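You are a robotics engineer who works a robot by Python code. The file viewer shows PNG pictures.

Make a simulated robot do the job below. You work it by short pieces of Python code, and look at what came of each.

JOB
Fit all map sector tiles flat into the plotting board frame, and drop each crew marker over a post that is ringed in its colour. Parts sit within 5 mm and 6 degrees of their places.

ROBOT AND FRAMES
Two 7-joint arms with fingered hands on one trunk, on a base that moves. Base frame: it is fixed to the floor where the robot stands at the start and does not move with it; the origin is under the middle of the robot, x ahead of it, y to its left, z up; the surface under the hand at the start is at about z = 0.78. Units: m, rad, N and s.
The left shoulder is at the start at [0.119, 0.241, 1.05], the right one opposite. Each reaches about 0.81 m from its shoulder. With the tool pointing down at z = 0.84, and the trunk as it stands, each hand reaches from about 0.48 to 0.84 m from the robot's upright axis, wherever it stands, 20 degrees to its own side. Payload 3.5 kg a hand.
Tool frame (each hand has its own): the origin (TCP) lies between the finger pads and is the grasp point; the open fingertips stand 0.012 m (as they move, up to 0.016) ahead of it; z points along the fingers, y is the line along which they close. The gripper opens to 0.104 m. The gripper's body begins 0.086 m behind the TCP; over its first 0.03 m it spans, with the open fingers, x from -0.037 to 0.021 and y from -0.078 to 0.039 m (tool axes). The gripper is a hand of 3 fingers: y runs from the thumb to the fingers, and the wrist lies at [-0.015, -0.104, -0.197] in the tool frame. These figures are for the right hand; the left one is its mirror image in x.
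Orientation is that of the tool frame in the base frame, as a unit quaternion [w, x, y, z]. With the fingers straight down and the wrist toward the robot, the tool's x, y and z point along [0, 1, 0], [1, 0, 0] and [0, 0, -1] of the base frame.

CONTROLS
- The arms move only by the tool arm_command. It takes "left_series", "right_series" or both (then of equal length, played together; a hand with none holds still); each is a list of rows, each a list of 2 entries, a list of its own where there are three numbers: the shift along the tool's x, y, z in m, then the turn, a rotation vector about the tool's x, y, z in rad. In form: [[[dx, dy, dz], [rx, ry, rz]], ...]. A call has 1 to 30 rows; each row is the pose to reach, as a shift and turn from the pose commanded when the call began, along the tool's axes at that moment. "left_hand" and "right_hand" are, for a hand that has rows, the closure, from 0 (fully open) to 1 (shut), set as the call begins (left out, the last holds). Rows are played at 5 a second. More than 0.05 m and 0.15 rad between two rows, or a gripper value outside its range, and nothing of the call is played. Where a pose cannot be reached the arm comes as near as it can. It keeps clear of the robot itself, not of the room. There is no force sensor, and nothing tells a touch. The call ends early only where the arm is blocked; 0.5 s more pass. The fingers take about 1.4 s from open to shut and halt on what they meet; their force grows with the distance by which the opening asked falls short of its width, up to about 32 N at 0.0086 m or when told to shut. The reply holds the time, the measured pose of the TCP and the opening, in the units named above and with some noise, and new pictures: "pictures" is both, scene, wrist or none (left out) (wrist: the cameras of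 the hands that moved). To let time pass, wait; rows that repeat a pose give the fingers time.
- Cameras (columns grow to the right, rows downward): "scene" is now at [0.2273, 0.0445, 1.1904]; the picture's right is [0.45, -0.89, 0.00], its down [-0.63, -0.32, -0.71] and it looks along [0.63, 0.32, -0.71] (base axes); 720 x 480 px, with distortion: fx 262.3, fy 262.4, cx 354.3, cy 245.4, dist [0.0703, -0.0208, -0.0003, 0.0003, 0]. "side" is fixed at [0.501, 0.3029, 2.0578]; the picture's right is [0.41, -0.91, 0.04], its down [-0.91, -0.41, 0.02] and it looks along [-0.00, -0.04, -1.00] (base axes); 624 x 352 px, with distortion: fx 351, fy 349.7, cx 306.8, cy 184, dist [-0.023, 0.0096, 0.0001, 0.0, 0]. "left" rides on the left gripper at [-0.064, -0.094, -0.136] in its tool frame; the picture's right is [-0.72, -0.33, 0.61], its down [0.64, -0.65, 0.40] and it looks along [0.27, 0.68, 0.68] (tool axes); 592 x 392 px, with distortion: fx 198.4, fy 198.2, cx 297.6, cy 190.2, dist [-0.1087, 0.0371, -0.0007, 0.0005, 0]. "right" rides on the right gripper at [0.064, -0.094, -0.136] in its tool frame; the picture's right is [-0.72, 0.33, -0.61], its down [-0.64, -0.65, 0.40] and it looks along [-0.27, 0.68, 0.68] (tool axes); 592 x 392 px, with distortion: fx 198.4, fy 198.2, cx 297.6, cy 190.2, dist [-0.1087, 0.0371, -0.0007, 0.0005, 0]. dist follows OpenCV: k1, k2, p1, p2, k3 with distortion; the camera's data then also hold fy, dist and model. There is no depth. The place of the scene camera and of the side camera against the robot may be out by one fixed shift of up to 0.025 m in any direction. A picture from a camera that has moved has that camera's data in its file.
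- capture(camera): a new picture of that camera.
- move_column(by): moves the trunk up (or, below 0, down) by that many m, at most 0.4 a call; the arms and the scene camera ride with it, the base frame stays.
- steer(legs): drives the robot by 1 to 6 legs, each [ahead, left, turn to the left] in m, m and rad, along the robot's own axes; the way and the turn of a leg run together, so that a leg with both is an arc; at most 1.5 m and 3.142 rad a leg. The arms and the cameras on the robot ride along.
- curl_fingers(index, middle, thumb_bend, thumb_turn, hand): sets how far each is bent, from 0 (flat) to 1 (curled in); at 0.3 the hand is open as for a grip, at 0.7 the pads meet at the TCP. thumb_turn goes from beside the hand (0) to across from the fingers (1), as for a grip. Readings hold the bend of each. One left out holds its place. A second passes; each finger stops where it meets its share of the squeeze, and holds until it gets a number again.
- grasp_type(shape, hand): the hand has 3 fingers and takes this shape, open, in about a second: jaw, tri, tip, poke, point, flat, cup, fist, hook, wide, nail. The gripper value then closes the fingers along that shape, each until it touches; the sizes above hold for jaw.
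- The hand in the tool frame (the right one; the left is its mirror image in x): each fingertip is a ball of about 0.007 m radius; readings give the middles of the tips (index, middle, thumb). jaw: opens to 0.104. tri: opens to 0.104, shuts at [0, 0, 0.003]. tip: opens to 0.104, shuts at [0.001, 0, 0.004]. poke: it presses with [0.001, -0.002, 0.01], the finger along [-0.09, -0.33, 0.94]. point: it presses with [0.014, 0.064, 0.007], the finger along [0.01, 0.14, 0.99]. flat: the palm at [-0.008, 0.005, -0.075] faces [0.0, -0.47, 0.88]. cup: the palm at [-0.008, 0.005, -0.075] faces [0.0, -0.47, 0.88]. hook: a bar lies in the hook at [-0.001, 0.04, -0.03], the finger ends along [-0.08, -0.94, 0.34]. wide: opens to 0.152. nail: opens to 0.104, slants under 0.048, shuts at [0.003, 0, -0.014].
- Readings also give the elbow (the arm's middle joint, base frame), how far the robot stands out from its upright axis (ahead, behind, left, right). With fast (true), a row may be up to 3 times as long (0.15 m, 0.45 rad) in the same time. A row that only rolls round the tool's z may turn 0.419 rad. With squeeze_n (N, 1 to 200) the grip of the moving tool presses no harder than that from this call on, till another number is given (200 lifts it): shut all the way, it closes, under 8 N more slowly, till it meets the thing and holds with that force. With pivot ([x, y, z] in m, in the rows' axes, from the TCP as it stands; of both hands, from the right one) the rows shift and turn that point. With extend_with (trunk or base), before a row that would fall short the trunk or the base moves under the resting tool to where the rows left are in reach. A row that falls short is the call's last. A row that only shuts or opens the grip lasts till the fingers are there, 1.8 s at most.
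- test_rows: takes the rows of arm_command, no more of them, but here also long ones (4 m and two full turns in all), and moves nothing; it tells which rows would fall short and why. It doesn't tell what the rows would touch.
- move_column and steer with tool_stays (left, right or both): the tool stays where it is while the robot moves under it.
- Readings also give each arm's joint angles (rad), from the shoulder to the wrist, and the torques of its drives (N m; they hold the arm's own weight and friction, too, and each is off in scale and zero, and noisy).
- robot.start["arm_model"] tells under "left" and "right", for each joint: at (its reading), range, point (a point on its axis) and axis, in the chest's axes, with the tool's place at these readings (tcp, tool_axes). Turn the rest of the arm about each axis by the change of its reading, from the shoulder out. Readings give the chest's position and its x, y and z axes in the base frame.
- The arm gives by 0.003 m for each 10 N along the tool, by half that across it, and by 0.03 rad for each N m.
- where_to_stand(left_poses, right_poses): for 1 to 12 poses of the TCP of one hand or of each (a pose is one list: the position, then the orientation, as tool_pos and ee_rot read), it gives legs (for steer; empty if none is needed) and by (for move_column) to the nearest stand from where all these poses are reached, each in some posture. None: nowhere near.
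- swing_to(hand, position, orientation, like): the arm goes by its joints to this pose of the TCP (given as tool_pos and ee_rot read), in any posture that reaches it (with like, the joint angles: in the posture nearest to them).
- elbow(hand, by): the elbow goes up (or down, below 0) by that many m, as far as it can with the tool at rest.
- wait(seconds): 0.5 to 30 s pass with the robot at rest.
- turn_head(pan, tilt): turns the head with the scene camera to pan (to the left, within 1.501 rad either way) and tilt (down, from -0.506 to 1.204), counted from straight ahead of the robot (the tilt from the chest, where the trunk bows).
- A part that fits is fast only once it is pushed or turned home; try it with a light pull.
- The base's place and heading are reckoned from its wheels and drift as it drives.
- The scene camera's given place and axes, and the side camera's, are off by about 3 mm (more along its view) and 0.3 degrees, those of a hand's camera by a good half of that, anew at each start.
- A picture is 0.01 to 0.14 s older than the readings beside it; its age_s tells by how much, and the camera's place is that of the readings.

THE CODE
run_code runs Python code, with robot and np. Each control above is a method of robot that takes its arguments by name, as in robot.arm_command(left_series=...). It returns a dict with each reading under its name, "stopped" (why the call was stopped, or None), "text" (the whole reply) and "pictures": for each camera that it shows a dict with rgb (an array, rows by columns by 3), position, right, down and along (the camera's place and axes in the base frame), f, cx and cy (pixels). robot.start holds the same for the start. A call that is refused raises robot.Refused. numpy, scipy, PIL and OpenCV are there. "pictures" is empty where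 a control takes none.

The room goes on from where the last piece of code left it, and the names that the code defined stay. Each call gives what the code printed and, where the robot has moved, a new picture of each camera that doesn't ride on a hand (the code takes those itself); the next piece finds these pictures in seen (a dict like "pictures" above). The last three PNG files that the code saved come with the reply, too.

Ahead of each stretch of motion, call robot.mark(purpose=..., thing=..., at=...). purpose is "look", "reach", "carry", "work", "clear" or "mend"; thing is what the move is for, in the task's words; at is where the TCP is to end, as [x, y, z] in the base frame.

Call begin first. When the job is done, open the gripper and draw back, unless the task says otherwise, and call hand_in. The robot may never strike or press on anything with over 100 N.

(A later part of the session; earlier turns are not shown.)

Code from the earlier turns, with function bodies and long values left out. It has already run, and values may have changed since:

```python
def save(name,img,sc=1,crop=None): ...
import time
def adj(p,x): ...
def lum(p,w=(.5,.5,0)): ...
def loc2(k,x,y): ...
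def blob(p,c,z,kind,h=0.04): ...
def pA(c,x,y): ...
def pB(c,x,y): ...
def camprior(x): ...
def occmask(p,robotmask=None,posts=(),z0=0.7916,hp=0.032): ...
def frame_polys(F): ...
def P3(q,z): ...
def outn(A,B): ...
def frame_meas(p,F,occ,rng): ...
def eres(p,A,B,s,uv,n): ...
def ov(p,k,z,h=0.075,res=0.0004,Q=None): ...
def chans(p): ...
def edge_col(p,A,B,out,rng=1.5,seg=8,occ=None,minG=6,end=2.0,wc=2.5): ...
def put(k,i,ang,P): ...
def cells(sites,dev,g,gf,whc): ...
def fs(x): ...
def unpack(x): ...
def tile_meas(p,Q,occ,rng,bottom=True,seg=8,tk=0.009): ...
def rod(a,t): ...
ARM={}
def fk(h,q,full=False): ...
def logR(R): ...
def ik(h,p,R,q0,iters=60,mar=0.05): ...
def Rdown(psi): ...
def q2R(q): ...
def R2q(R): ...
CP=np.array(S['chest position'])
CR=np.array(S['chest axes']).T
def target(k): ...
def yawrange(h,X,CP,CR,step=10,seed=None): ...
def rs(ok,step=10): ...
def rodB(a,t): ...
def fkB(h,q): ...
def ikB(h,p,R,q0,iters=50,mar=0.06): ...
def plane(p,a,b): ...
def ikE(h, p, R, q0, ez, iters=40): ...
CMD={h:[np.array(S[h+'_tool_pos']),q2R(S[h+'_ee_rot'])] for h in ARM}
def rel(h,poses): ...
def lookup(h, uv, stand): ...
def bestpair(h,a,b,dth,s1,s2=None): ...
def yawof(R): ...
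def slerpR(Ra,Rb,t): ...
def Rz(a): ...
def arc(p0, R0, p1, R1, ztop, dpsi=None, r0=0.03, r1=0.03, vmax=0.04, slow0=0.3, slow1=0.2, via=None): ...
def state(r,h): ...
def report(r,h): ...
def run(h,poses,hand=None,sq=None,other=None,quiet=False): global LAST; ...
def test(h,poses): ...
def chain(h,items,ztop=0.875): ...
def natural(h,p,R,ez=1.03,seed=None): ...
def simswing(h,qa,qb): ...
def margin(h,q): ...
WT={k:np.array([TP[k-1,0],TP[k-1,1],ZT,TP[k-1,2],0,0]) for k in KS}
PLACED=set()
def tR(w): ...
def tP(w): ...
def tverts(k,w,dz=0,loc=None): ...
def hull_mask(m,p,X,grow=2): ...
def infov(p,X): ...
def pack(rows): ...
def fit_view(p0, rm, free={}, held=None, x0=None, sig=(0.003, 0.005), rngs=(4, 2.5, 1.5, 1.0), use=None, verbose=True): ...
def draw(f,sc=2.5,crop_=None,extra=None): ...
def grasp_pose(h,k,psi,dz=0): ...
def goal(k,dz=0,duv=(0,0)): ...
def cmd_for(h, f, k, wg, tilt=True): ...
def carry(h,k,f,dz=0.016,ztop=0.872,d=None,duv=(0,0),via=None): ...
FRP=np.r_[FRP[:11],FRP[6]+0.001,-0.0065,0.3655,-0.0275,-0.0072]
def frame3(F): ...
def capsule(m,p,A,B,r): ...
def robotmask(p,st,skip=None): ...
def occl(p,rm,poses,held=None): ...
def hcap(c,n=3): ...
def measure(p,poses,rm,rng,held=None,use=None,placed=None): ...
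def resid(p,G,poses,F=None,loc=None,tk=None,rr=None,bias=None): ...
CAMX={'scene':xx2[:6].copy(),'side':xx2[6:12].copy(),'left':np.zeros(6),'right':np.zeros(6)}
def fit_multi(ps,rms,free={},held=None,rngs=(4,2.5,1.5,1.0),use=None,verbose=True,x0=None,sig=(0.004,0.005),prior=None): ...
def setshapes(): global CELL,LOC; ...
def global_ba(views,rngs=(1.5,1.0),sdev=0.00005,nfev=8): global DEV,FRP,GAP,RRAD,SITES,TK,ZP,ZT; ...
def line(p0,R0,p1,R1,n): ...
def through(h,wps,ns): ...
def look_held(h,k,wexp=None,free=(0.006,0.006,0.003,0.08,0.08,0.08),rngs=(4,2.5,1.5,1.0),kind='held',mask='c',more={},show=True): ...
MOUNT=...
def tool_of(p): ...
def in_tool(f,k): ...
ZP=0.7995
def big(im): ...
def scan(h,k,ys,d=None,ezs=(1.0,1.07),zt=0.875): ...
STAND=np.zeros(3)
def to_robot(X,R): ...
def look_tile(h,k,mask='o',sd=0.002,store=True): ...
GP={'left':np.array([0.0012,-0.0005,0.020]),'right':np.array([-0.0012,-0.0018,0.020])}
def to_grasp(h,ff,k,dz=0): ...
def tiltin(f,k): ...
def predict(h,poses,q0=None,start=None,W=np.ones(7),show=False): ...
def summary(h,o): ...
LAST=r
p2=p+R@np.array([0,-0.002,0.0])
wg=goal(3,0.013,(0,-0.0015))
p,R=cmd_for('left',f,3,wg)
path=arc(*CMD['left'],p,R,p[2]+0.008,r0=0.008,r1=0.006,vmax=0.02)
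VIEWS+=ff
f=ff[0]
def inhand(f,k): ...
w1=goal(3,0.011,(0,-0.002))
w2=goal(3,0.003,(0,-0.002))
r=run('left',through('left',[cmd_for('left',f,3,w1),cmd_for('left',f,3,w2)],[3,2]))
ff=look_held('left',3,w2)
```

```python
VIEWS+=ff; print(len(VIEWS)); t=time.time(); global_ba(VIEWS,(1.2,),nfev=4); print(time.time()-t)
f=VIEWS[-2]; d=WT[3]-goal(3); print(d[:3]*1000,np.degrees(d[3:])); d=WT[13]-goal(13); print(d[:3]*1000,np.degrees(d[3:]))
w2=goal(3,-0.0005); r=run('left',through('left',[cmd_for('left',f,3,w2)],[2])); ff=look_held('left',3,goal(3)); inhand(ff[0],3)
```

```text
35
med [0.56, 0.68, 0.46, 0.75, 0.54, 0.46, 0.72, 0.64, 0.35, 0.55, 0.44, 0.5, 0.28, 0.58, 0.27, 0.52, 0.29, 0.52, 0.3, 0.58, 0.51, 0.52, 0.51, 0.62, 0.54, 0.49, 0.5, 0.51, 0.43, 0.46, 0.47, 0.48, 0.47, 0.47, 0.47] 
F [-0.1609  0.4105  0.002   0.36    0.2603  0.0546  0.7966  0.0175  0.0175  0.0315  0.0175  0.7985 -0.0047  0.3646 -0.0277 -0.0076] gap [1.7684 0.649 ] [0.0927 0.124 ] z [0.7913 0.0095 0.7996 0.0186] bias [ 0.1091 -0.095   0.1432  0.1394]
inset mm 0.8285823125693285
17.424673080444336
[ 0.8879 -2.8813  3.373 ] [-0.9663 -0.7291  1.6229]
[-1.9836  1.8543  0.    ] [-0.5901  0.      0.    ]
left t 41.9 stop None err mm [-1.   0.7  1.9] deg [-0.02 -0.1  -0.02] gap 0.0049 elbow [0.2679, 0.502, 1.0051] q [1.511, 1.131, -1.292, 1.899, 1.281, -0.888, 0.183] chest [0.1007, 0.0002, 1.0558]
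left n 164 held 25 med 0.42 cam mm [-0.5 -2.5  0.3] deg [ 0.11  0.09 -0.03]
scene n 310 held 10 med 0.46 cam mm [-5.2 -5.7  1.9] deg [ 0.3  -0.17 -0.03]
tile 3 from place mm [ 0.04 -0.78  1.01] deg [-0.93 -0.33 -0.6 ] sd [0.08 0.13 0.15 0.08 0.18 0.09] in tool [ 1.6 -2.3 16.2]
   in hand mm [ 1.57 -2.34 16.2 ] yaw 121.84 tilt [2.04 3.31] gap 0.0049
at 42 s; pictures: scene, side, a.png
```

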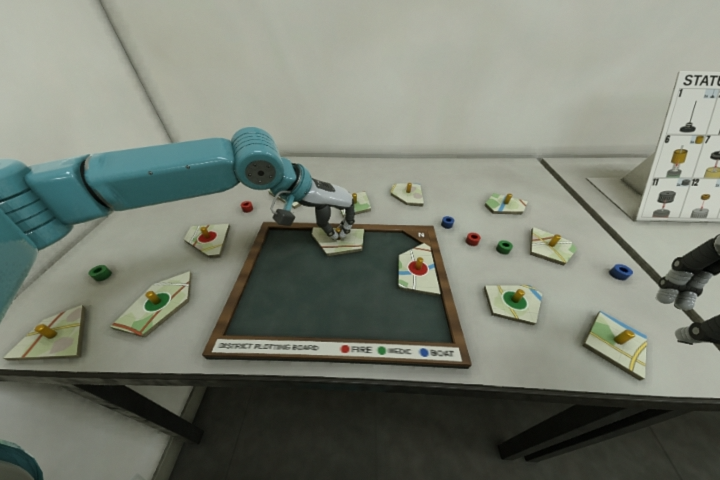

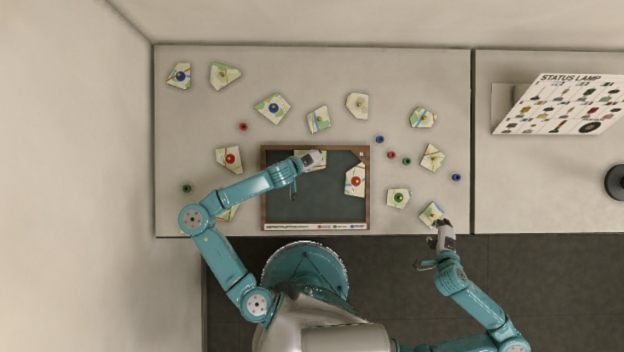

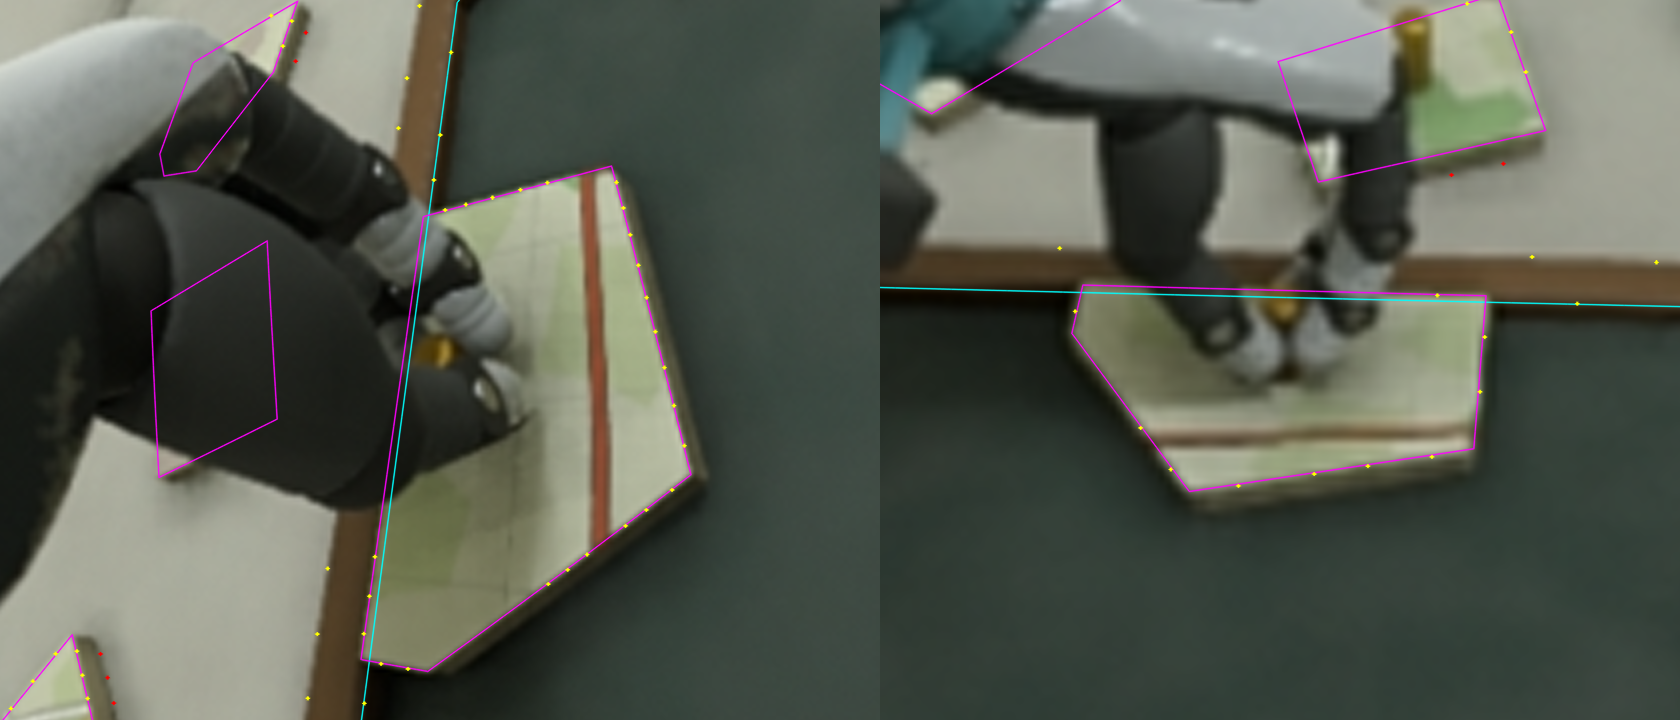

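```python
FLAT=(0.003,0.003,0.0002,0.05,0.001,0.001)
def refit_flat(ff,k,show=False):
    w=WT[k].copy(); w[2]=ZP; w[4:]=0; WT[k]=w; h=ff[0]['p0']['cam']
    g=fit_multi([ff[0]['p0'],ff[1]['p0']],[ff[0]['rm'],None],free={k:list(FLAT)},held=k,rngs=(2,1.2),x0=[ff[0]['x'],ff[1]['x']],verbose=False); WT[k]=g[0]['poses'][k]
    d=WT[k]-goal(k); d[3]=(d[3]+np.pi)%(2*np.pi)-np.pi; print('as flat: from place mm',(d[:2]*1000).round(2),'deg',round(np.degrees(d[3]),2)); return g
def nudge(h,f,k,duv=(0,0),dz=0.0,n=1,dang=0):
    wg=goal(k,0,duv); w=f['poses'][k]; wg[2]=w[2]+dz; wg[4:]=w[4:]; wg[3]+=dang
    return run(h,through(h,[cmd_for(h,f,k,wg)],[n]))
g=refit_flat(ff,3); VIEWS+=g
r=nudge('left',g[0],3,(0,0.0008),0.0008)
ff=look_held('left',3,goal(3),free=FLAT); inhand(ff[0],3)
```

```text
as flat: from place mm [ 0.09 -0.6 ] deg -0.86
left t 42.6 stop None err mm [-0.5 -1.   1.1] deg [-0.35 -0.01 -0.22] gap 0.0049 elbow [0.268, 0.5012, 1.0045] q [1.511, 1.127, -1.29, 1.895, 1.272, -0.89, 0.201] chest [0.1004, -0.0001, 1.0559]
left n 169 held 27 med 0.5 cam mm [-0.4 -1.5  0.5] deg [-0.04  0.02 -0.04]
scene n 309 held 11 med 0.44 cam mm [-5.3 -5.7  1.9] deg [ 0.3  -0.17 -0.03]
tile 3 from place mm [0.05 0.6  0.8 ] deg [ 0.16 -0.69 -0.21] sd [0.08 0.16 0.2  0.12 0.22 0.12] in tool [ 1.6 -2.6 16.7]
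   in hand mm [ 1.63 -2.58 16.66] yaw 121.57 tilt [1.98 3.87] gap 0.0049
at 43 s; pictures: scene, side, a.png
```

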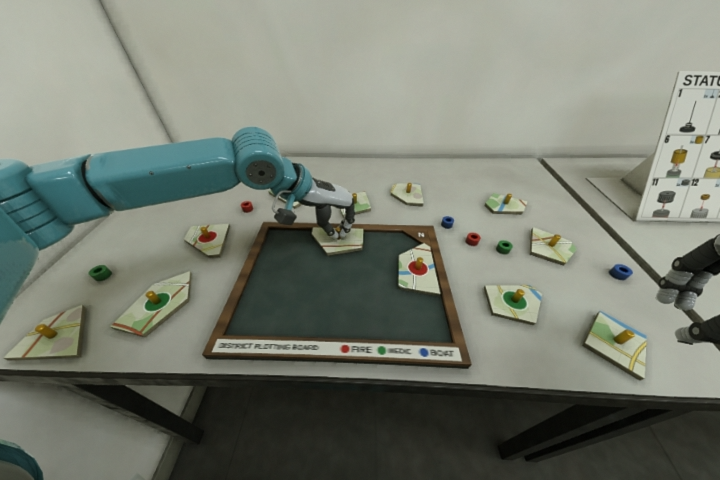

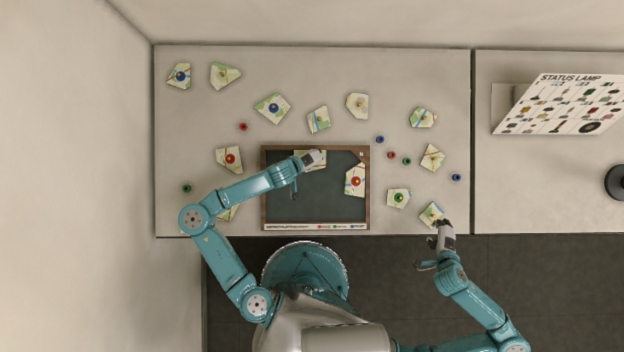

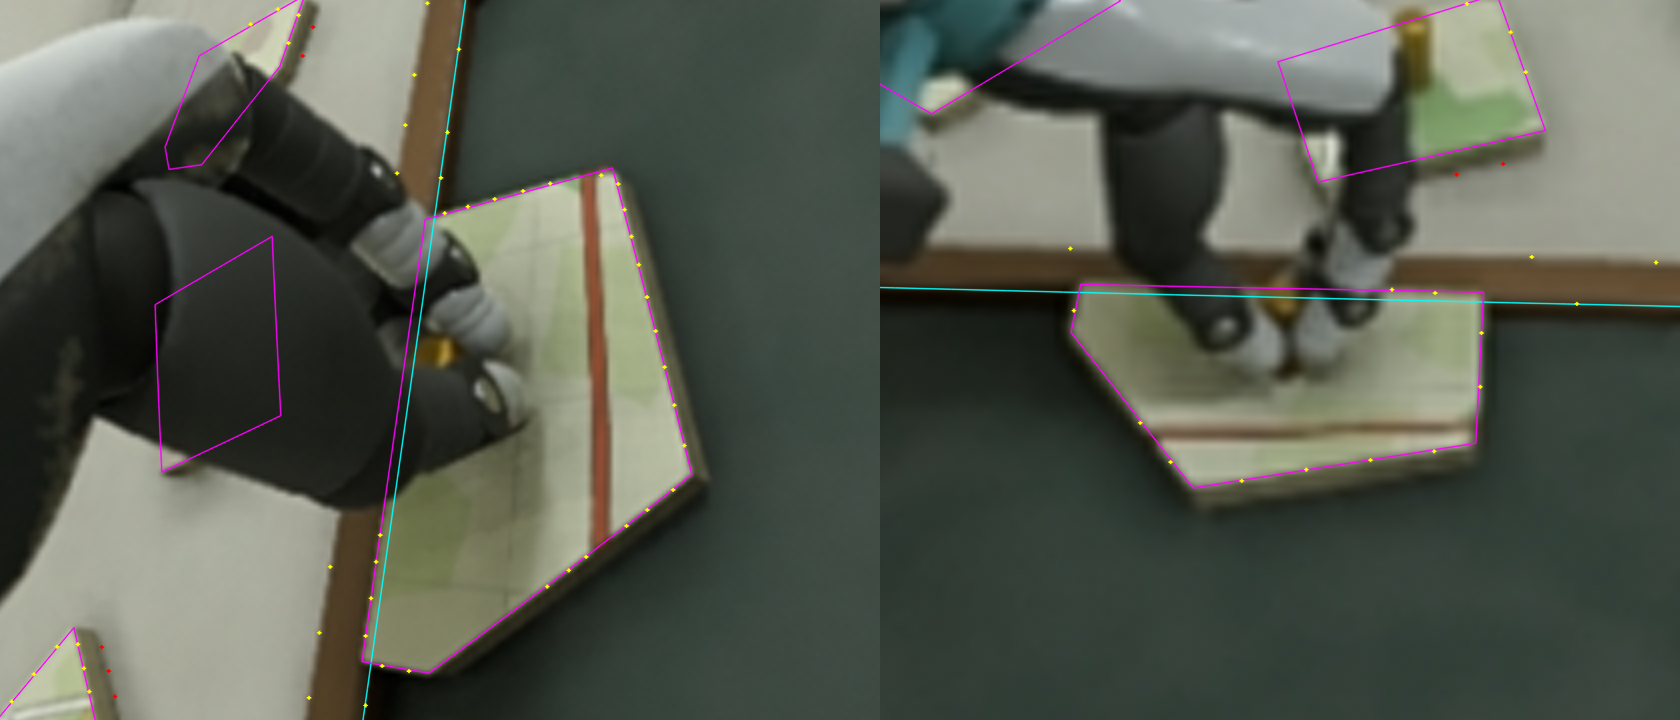

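```python
VIEWS+=ff
def release(h,k,c=0.72):
    robot.mark(purpose='clear',thing=f'map sector tile {k}',at=[float(x) for x in CMD[h][0]+[0,0,0.04]])
    run(h,[tuple(CMD[h])],hand=c,quiet=True); PLACED.add(k); w=WT[k].copy(); w[2]=ZP; w[4:]=0
    ff=look_held(h,k,w,kind='placed',mask='o',free=FLAT); return ff
ff=release('left',3)
```

```text
left n 157 held 21 med 0.47 cam mm [ 0.7 -2.3  0.8] deg [ 0.04  0.1  -0.03]
scene n 308 held 10 med 0.47 cam mm [-5.3 -5.7  1.9] deg [ 0.3  -0.17 -0.03]
tile 3 from place mm [-0.16  0.08  0.36] deg [ 0.01 -0.   -0.07] sd [0.07 0.1  0.15 0.08 0.05 0.08] in tool [ 0.1 -3.3 16.7]
at 44 s; pictures: scene, side, a.png
```

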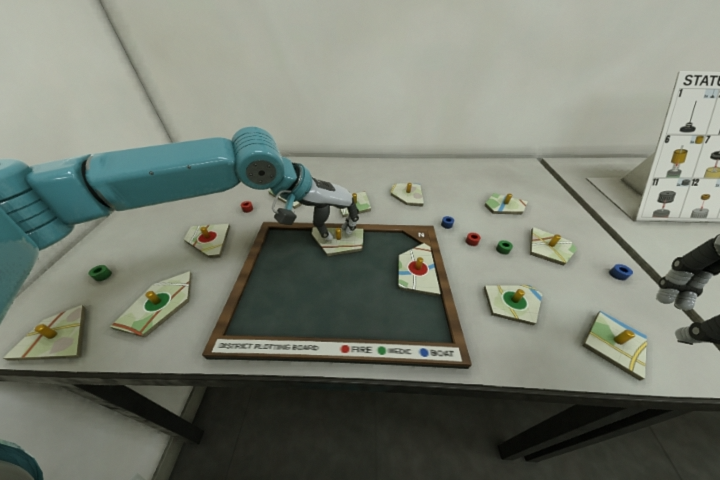

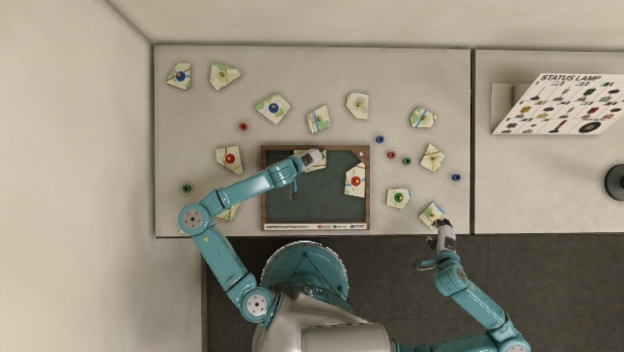

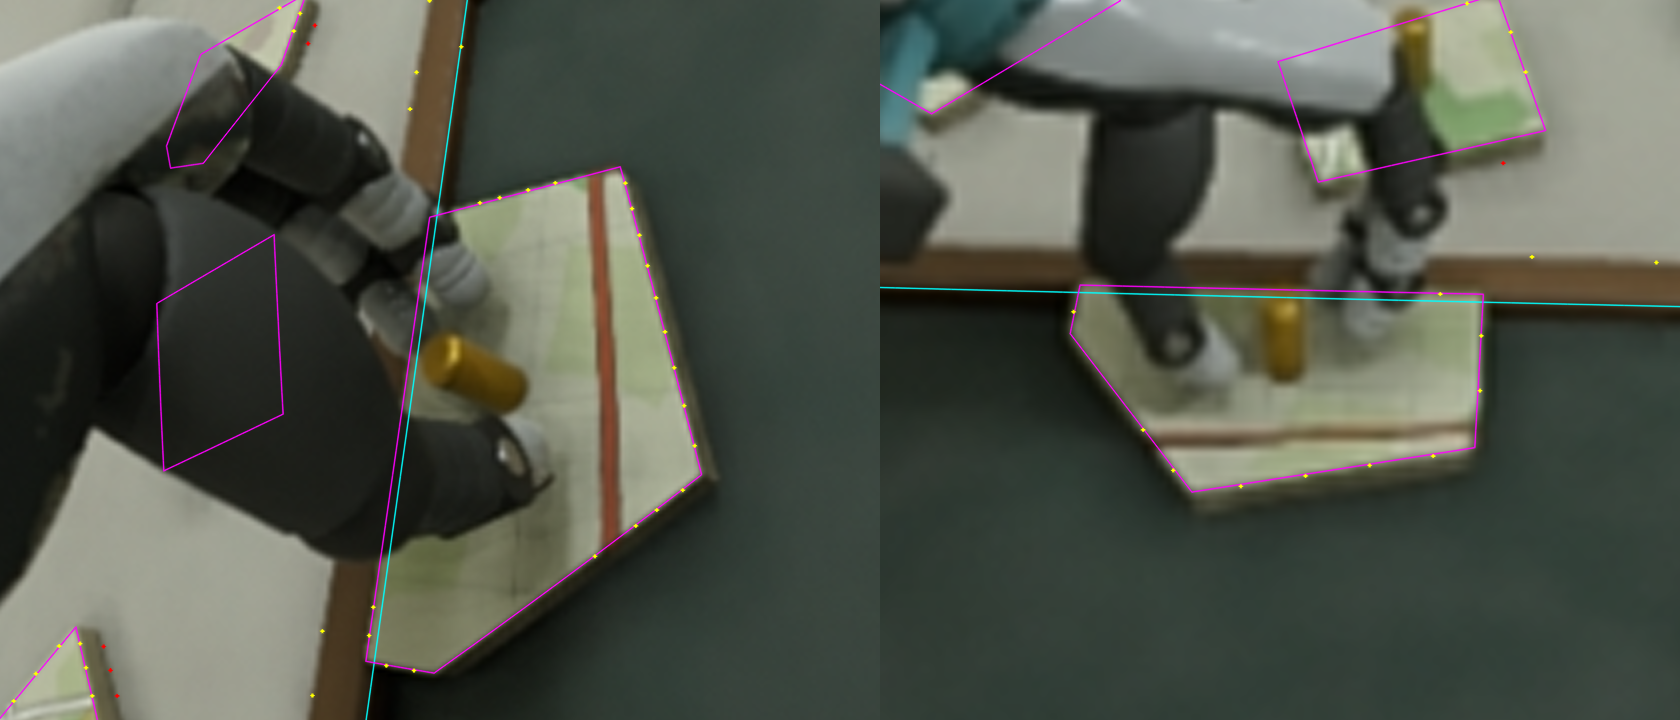

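```python
VIEWS+=ff
def gp(h,k,yaw,w=None):
    R=Rdown(np.radians(yaw)); w=WT[k] if w is None else w; return tP(w)-R@GP[h],R
def wrap(a): return (a+np.pi)%(2*np.pi)-np.pi
def simseq(h,items,q0=None,start=None,verbose=True):
    cur=start or tuple(CMD[h]); q=q0; worst=9
    for it in items:
        k,yaw=it[0],it[1]; a=gp(h,k,yaw); path=arc(*cur,*a,0.855,dpsi=np.radians(yaw)-(yawof(cur[1]) if len(it)<4 else it[3])); o=predict(h,path,q,cur); q=o[-1][0]; cur=a
        if verbose: print(' reach',k,yaw,summary(h,o))
        if k not in PLACED:
            d=wrap(FRP[2]-WT[k][3]) if len(it)<3 or it[2] is None else np.radians(it[2]); b=gp(h,k,yaw+np.degrees(d),goal(k)); o=predict(h,arc(*cur,*b,0.872,dpsi=d),q,cur); q=o[-1][0]; cur=b
            if verbose: print(' carry',k,round(yaw+np.degrees(d)),summary(h,o))
    return q,cur
print(np.degrees(yawof(CMD['left'][1])))
for y9 in (-15,-35): simseq('left',[(13,-45),(9,y9),(8,-45)]); print()
simseq('left',[(13,-45),(8,-45),(9,-20)]);
```

```text
-33.83495624472283
 reach 13 -45 margin 0.60 (j4 row 2/9) q4min 1.81 |q6|min 0.93 q2max 1.12 elbow z 0.992..0.992 u -0.35..-0.21 wrist u -0.10 qend [ 1.6   0.65 -1.36  1.81  1.15 -1.07  0.39]
 reach 9 -15 margin 0.03 (j4 row 9/16) q4min 1.83 |q6|min 0.65 q2max 2.32 elbow z 0.999..1.092 u -0.47..-0.22 wrist u -0.38 qend [ 1.61  2.3  -1.65  2.32  1.75 -0.65 -0.39]
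 carry 9 -93 margin 0.17 (j4 row 2/16) q4min 1.09 |q6|min 0.70 q2max 2.33 elbow z 1.000..1.000 u -0.47..-0.18 wrist u -0.38 qend [ 1.64  0.54 -1.27  1.09  1.9  -1.37 -1.15]
 reach 8 -45 margin 0.62 (j6 row 0/14) q4min 1.10 |q6|min 1.05 q2max 1.63 elbow z 1.008..1.053 u -0.44..-0.18 wrist u -0.39 qend [ 1.41  1.63 -1.3   1.49  2.19 -1.05 -1.12]
 carry 8 35 margin 0.35 (j4 row 10/15) q4min 1.50 |q6|min 0.93 q2max 1.70 elbow z 1.005..1.005 u -0.45..-0.37 wrist u -0.39 qend [ 1.4   1.23 -1.17  2.14  0.78 -1.56  1.48]

 reach 13 -45 margin 0.60 (j4 row 2/9) q4min 1.81 |q6|min 0.93 q2max 1.12 elbow z 0.992..0.992 u -0.35..-0.21 wrist u -0.10 qend [ 1.6   0.65 -1.36  1.81  1.15 -1.07  0.39]
 reach 9 -35 margin 0.12 (j4 row 8/16) q4min 1.83 |q6|min 0.83 q2max 2.24 elbow z 0.999..1.080 u -0.47..-0.22 wrist u -0.40 qend [ 1.65  2.22 -1.65  2.18  2.05 -0.84 -0.91]
 carry 9 -113 margin 0.32 (j4 row 2/16) q4min 0.76 |q6|min 0.88 q2max 2.24 elbow z 1.015..1.015 u -0.47..-0.13 wrist u -0.40 qend [ 1.71  0.37 -1.34  0.76  2.   -1.6  -1.58]
 reach 8 -45 margin 0.39 (j6 row 0/14) q4min 0.79 |q6|min 1.06 q2max 1.63 elbow z 1.022..1.052 u -0.44..-0.13 wrist u -0.39 qend [ 1.49  1.63 -1.37  1.49  2.19 -1.06 -1.12]
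 carry 8 35 margin 0.35 (j4 row 10/15) q4min 1.50 |q6|min 0.94 q2max 1.69 elbow z 1.012..1.012 u -0.45..-0.37 wrist u -0.39 qend [ 1.47  1.24 -1.26  2.14  0.8  -1.54  1.5 ]

 reach 13 -45 margin 0.60 (j4 row 2/9) q4min 1.81 |q6|min 0.93 q2max 1.12 elbow z 0.992..0.992 u -0.35..-0.21 wrist u -0.10 qend [ 1.6   0.65 -1.36  1.81  1.15 -1.07  0.39]
 reach 8 -45 margin 0.52 (j4 row 5/16) q4min 1.49 |q6|min 1.01 q2max 1.64 elbow z 0.999..1.052 u -0.44..-0.22 wrist u -0.39 qend [ 1.44  1.63 -1.33  1.49  2.19 -1.05 -1.12]
 carry 8 35 margin 0.35 (j4 row 10/15) q4min 1.50 |q6|min 0.94 q2max 1.70 elbow z 1.008..1.008 u -0.45..-0.37 wrist u -0.39 qend [ 1.42  1.23 -1.2   2.14  0.79 -1.56  1.48]
 reach 9 -20 margin 0.10 (j4 row 5/11) q4min 2.15 |q6|min 0.64 q2max 2.30 elbow z 1.013..1.102 u -0.47..-0.38 wrist u -0.38 qend [ 1.55  2.28 -1.62  2.28  1.88 -0.64 -0.56]
 carry 9 -98 margin 0.21 (j4 row 2/16) q4min 1.01 |q6|min 0.69 q2max 2.32 elbow z 0.998..0.998 u -0.47..-0.17 wrist u -0.38 qend [ 1.63  0.49 -1.22  1.01  1.88 -1.45 -1.25]
at 44 s; pictures: none, as the robot has not moved
```

```python
def design(h,q,pc,Rw):
    # effect on (camera position, camera rotation) of joint offsets, mount error, world offset
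    p,R,ps,ax=fk(h,q,True); Rb=Rz(STAND[2])@CR; ps=(Rz(STAND[2])@(CP[:,None]+CR@ps.T)).T+np.r_[STAND[:2],0]; ax=ax@Rb.T
    Jq=np.vstack([np.cross(ax,pc-ps).T,ax.T]); Jm=np.zeros((6,6)); Jm[:3,:3]=Rw; Jm[3:,3:]=Rw
    Jw=np.zeros((6,6)); Jw[:3,:3]=Rz(STAND[2]); Jw[3:,3:]=Rz(STAND[2]); c=pc-np.r_[STAND[:2],1.0]; Jw[:3,3:]=-np.array([[0,-c[2],c[1]],[c[2],0,-c[0]],[-c[1],c[0],0]])@Rz(STAND[2])
    return np.hstack([Jq,Jm,Jw])
KC={}
def calib(verbose=True):
    global STAND
    keep=STAND.copy()
    for h in ARM:
        A=[];b=[]
        for vw in VIEWS:
            p=vw['p0']
            if p['cam']!=h or 'st' not in p: continue
            STAND=p.get('stand',np.zeros(3)); D_=design(h,np.array(p['st'][h+'_joint angles']),p['position'],tool_of(p)[1]); sg=np.array([0.0008]*3+[0.002]*3)
            A.append(D_/sg[:,None]); b.append(vw['x']/sg)
        A=np.vstack(A); b=np.concatenate(b); pr=np.r_[[0.006]*7,[0.002]*3,[0.003]*3,[0.003]*3,[0.002]*3]
        x=np.linalg.solve(A.T@A+np.diag(1/pr**2),A.T@b); KC[h]=x
        if verbose: print(h,len(b)//6,'rms',np.sqrt(np.mean((A@x-b)**2)).round(2),'dq mrad',(x[:7]*1000).round(1),'mount',(x[7:10]*1000).round(1),'world',(x[13:16]*1000).round(1))
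    STAND=keep
calib()
def pred_corr(h,q,p,R):
    # predicted camera correction and the resulting shift/turn of the (camera-defined) tool
    pc=p+R@MOUNT[h][0]; x=design(h,q,pc,R)@KC[h]; return x,x[:3]+np.cross(x[3:],p-pc)
def reach_path(h,k,yaw,dz=0,ztop=0.857,dpsi=None,via=None,w=None,tgt=None):
    pw,R=gp(h,k,yaw,w) if tgt is None else tgt; pw=pw+[0,0,dz]
    path=arc(*CMD[h],pw,R,ztop,dpsi=dpsi,via=via,r0=0.016,r1=0.016); q=predict(h,path)[-1][0]; x,dp=pred_corr(h,q,pw,R); CAMX[h]=x
    path=arc(*CMD[h],pw-dp,R,ztop,dpsi=dpsi,via=via,r0=0.016,r1=0.016,slow1=0.15); print('reach',k,len(path),'corr',(dp*1000).round(1),summary(h,predict(h,path))); return path
GP['left']=np.array([0.0016,-0.002,0.018])
path=reach_path('left',13,-45,ztop=0.862); print(test('left',path))
```

```text
left 10 rms 0.72 dq mrad [-1.3 -0.   3.   1.2  0.5 -2.5 -1. ] mount [0.9 1.9 0.2] world [-2.1 -1.1  0.5]
right 6 rms 0.55 dq mrad [ 0.4 -2.   2.2 -1.3 -0.3  0.4  1.4] mount [ 0.3  1.1 -0. ] world [-0.5  2.6  0.2]
reach 13 10 corr [-0.6 -1.6  0.6] margin 0.60 (j4 row 2/10) q4min 1.81 |q6|min 0.93 q2max 1.12 elbow z 0.992..0.992 u -0.35..-0.21 wrist u -0.10 qend [ 1.6   0.65 -1.36  1.81  1.16 -1.06  0.39]
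every row is in reach
at 44 s; pictures: scene, side
```

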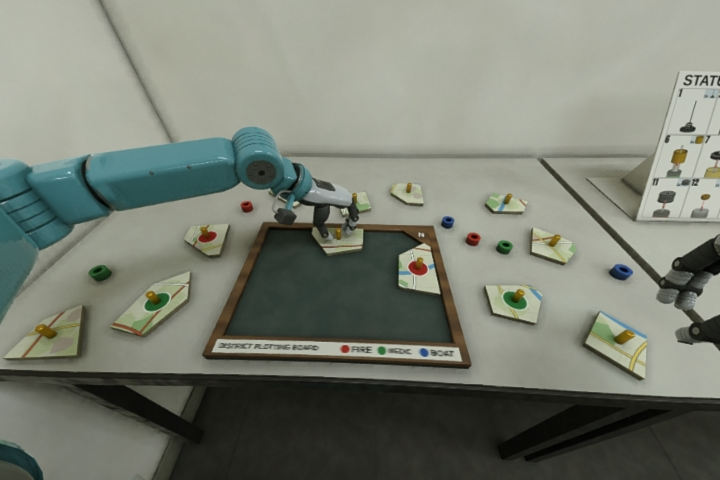

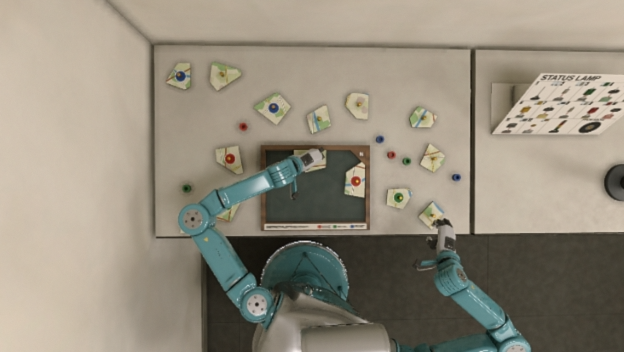

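```python
robot.mark(purpose='mend',thing='map sector tile 13, shifted on release',at=[float(x) for x in path[-1][0]])
r=run('left',path); ff=look_held('left',13,kind='placed',mask='o',free=FLAT)
```

```text
left t 46.4 stop None err mm [-0.6  0.7 -0.2] deg [-0.09  0.21 -0.08] gap 0.0285 elbow [0.3698, 0.401, 0.9926] q [1.597, 0.656, -1.358, 1.808, 1.162, -1.063, 0.382] chest [0.1011, 0.0003, 1.0566]
left n 176 held 24 med 0.6 cam mm [ 0.5 -2.  -0.4] deg [-0.02  0.05 -0.24]
scene n 224 held 14 med 0.51 cam mm [-5.2 -5.7  1.9] deg [ 0.3  -0.17 -0.03]
tile 13 from place mm [-1.75  1.95 -0.06] deg [-0.72 -0.   -0.01] sd [0.09 0.07 0.13 0.1  0.06 0.06] in tool [ 0.5 -1.2 17.9]
at 46 s; pictures: scene, side, a.png
```

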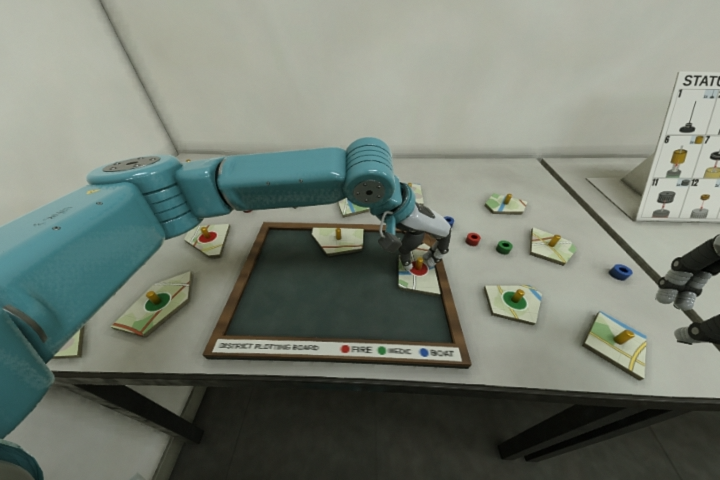

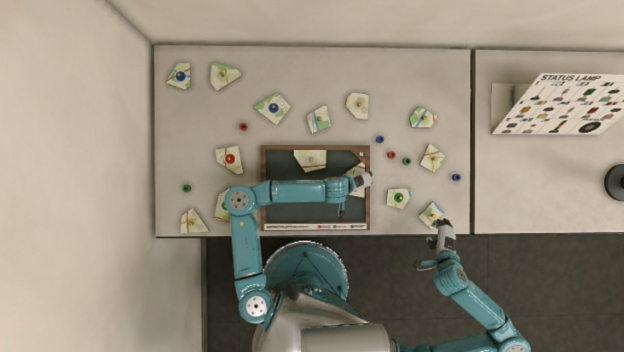

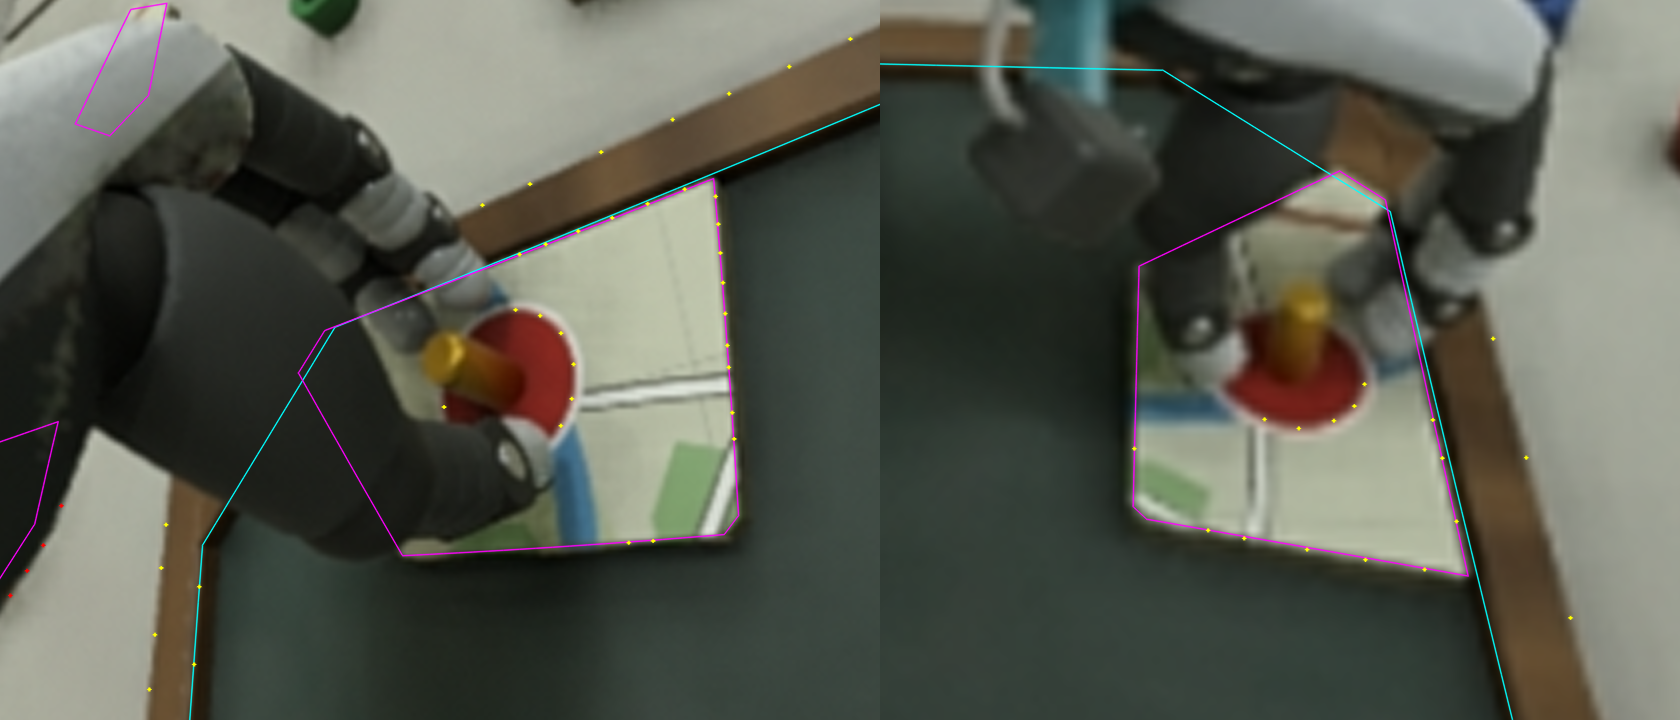

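```python
VIEWS+=ff; f=ff[0]; p,R=CMD['left']; t_=in_tool(f,13)[0]
p1=p+R@np.array([t_[0]-0.0022,t_[1]+0.0012,0]); wg=goal(13,0,(0.0006,-0.0002)); p2=p1+(tP(wg)-tP(WT[13]))*[1,1,0]; Rn=Rz(np.radians(0.7))@R
r=run('left',[(p1,R),(p1,R),(p1,R),((p1+p2)/2,R),(p2,Rn)],hand=0.945)
PLACED.discard(13); ff=look_held('left',13,goal(13),free=FLAT,kind='placed'); inhand(ff[0],13)
```

```text
left t 47.9 stop None err mm [ 0.2  0.8 -0.1] deg [0.  0.  0.1] gap 0.0065 elbow [0.371, 0.3976, 0.993] q [1.595, 0.648, -1.36, 1.82, 1.136, -1.073, 0.422] chest [0.101, 0.0004, 1.0567]
left n 184 held 22 med 0.59 cam mm [ 0.5 -2.3  0.7] deg [-0.13  0.06 -0.11]
scene n 219 held 14 med 0.49 cam mm [-5.3 -5.7  1.8] deg [ 0.3  -0.18 -0.03]
tile 13 from place mm [-0.46  1.83 -0.13] deg [1.19 0.01 0.  ] sd [0.09 0.08 0.14 0.1  0.06 0.06] in tool [ 4.6 -1.3 17.7]
   in hand mm [ 4.61 -1.29 17.68] yaw 110.08 tilt [-0.09 -0.07] gap 0.0065
at 48 s; pictures: scene, side, a.png
```

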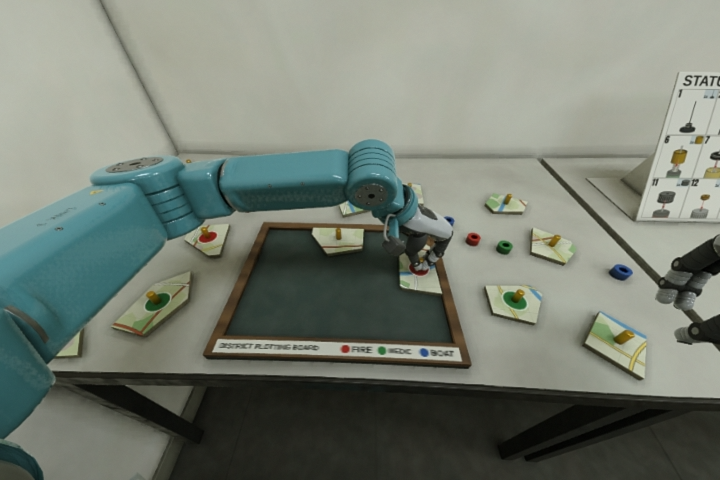

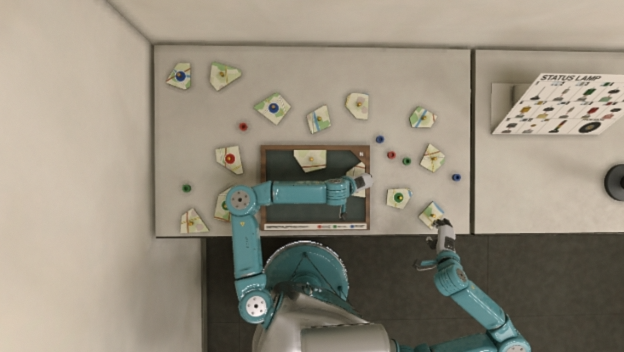

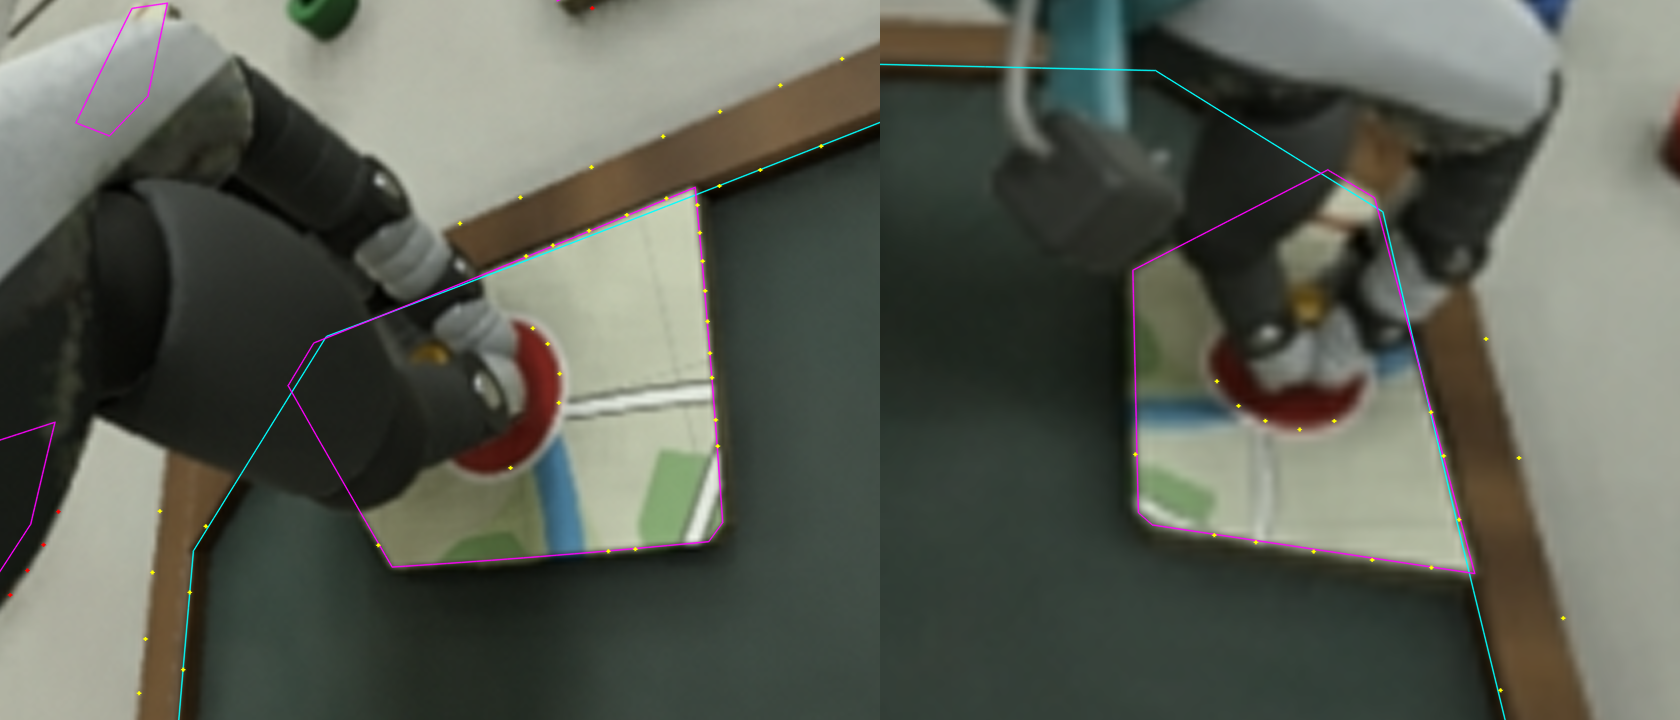

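```python
VIEWS+=ff
r=nudge('left',ff[0],13,(0.0007,-0.0002),n=2)
ff=look_held('left',13,goal(13),free=FLAT,kind='placed'); inhand(ff[0],13)
```

```text
left t 48.9 stop None err mm [-0.1  1.3 -0.6] deg [-0.15  0.06  0.15] gap 0.004 elbow [0.3692, 0.3974, 0.9907] q [1.593, 0.644, -1.36, 1.817, 1.147, -1.066, 0.4] chest [0.1011, 0.0001, 1.0566]
left n 189 held 23 med 0.6 cam mm [ 0.  -1.2  0.4] deg [ 0.04 -0.07 -0.09]
scene n 215 held 11 med 0.53 cam mm [-5.3 -5.7  1.9] deg [ 0.3  -0.17 -0.02]
tile 13 from place mm [-1.57  1.24 -0.05] deg [ 1.2   0.01 -0.  ] sd [0.08 0.07 0.12 0.1  0.05 0.05] in tool [ 6.9 -3.8 16.3]
   in hand mm [ 6.92 -3.75 16.27] yaw 108.93 tilt [-0.13 -0.05] gap 0.004
at 49 s; pictures: scene, side, a.png
```

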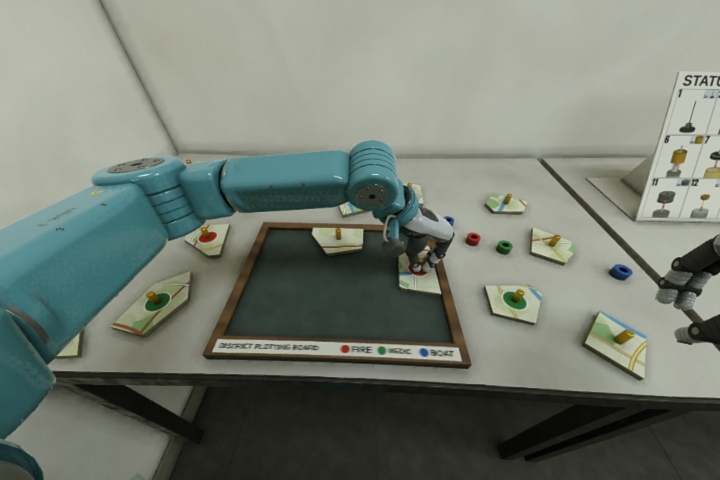

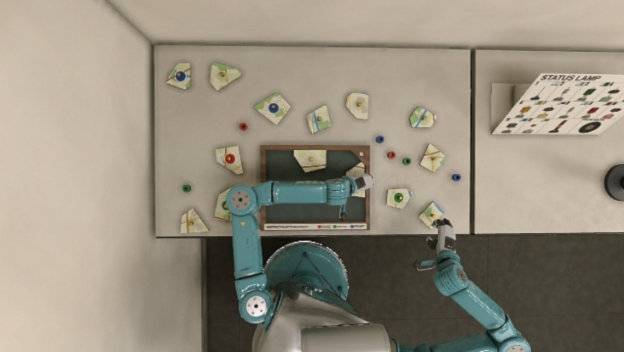

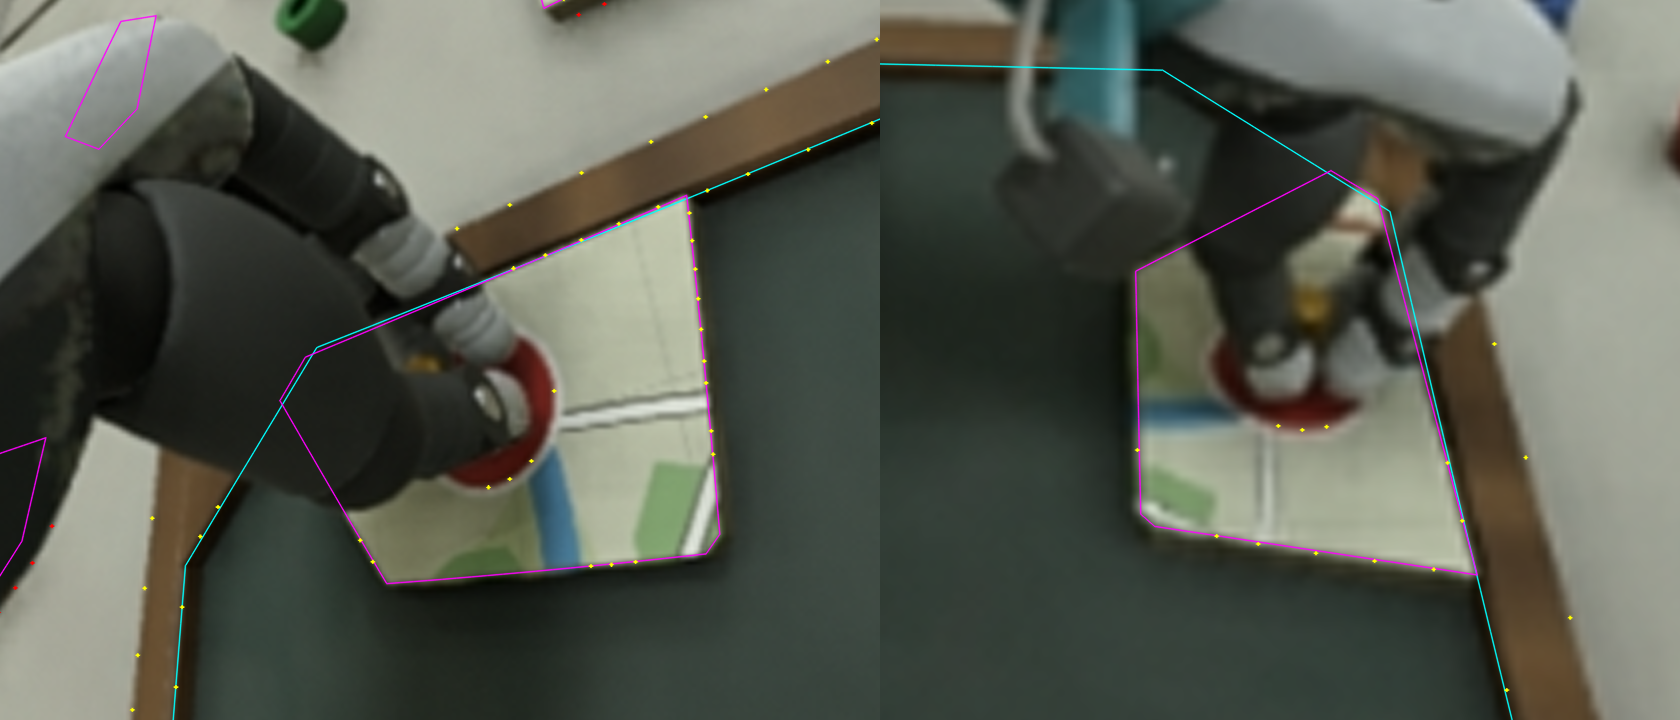

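```python
VIEWS+=ff; p,R=CMD['left']; t_=in_tool(ff[0],13)[0]
p1=p+R@np.array([t_[0]-0.0016,t_[1]+0.0018,t_[2]-0.0175])
r=run('left',[(p,R),(p1,R)],hand=0.82,quiet=True)
r=run('left',[(p1,R)],hand=0.98,sq=16); print(r['left_fingertips'])
ff=look_held('left',13,free=FLAT,kind='placed'); inhand(ff[0],13)
```

```text
left t 51.9 stop None err mm [-1.2  1.1 -2.1] deg [-0.04  0.11  0.15] gap 0.007 elbow [0.368, 0.401, 0.9933] q [1.593, 0.656, -1.354, 1.813, 1.159, -1.065, 0.382] chest [0.1012, 0.0002, 1.0566]
[[-0.0053, 0.0103, 0.0027], [0.0107, 0.0094, 0.0043], [0.0002, -0.0076, 0.0024]]
left n 184 held 24 med 0.69 cam mm [ 0.3 -1.3  1.2] deg [ 0.    0.09 -0.07]
scene n 222 held 14 med 0.58 cam mm [-5.2 -5.7  1.9] deg [ 0.3  -0.17 -0.03]
tile 13 from place mm [-1.01  1.87 -0.11] deg [1.7  0.02 0.04] sd [0.09 0.07 0.13 0.1  0.06 0.07] in tool [ 1.4 -0.1 17.6]
   in hand mm [ 1.38 -0.13 17.6 ] yaw 108.47 tilt [-0.18 -0.04] gap 0.007
at 52 s; pictures: scene, side, a.png
```

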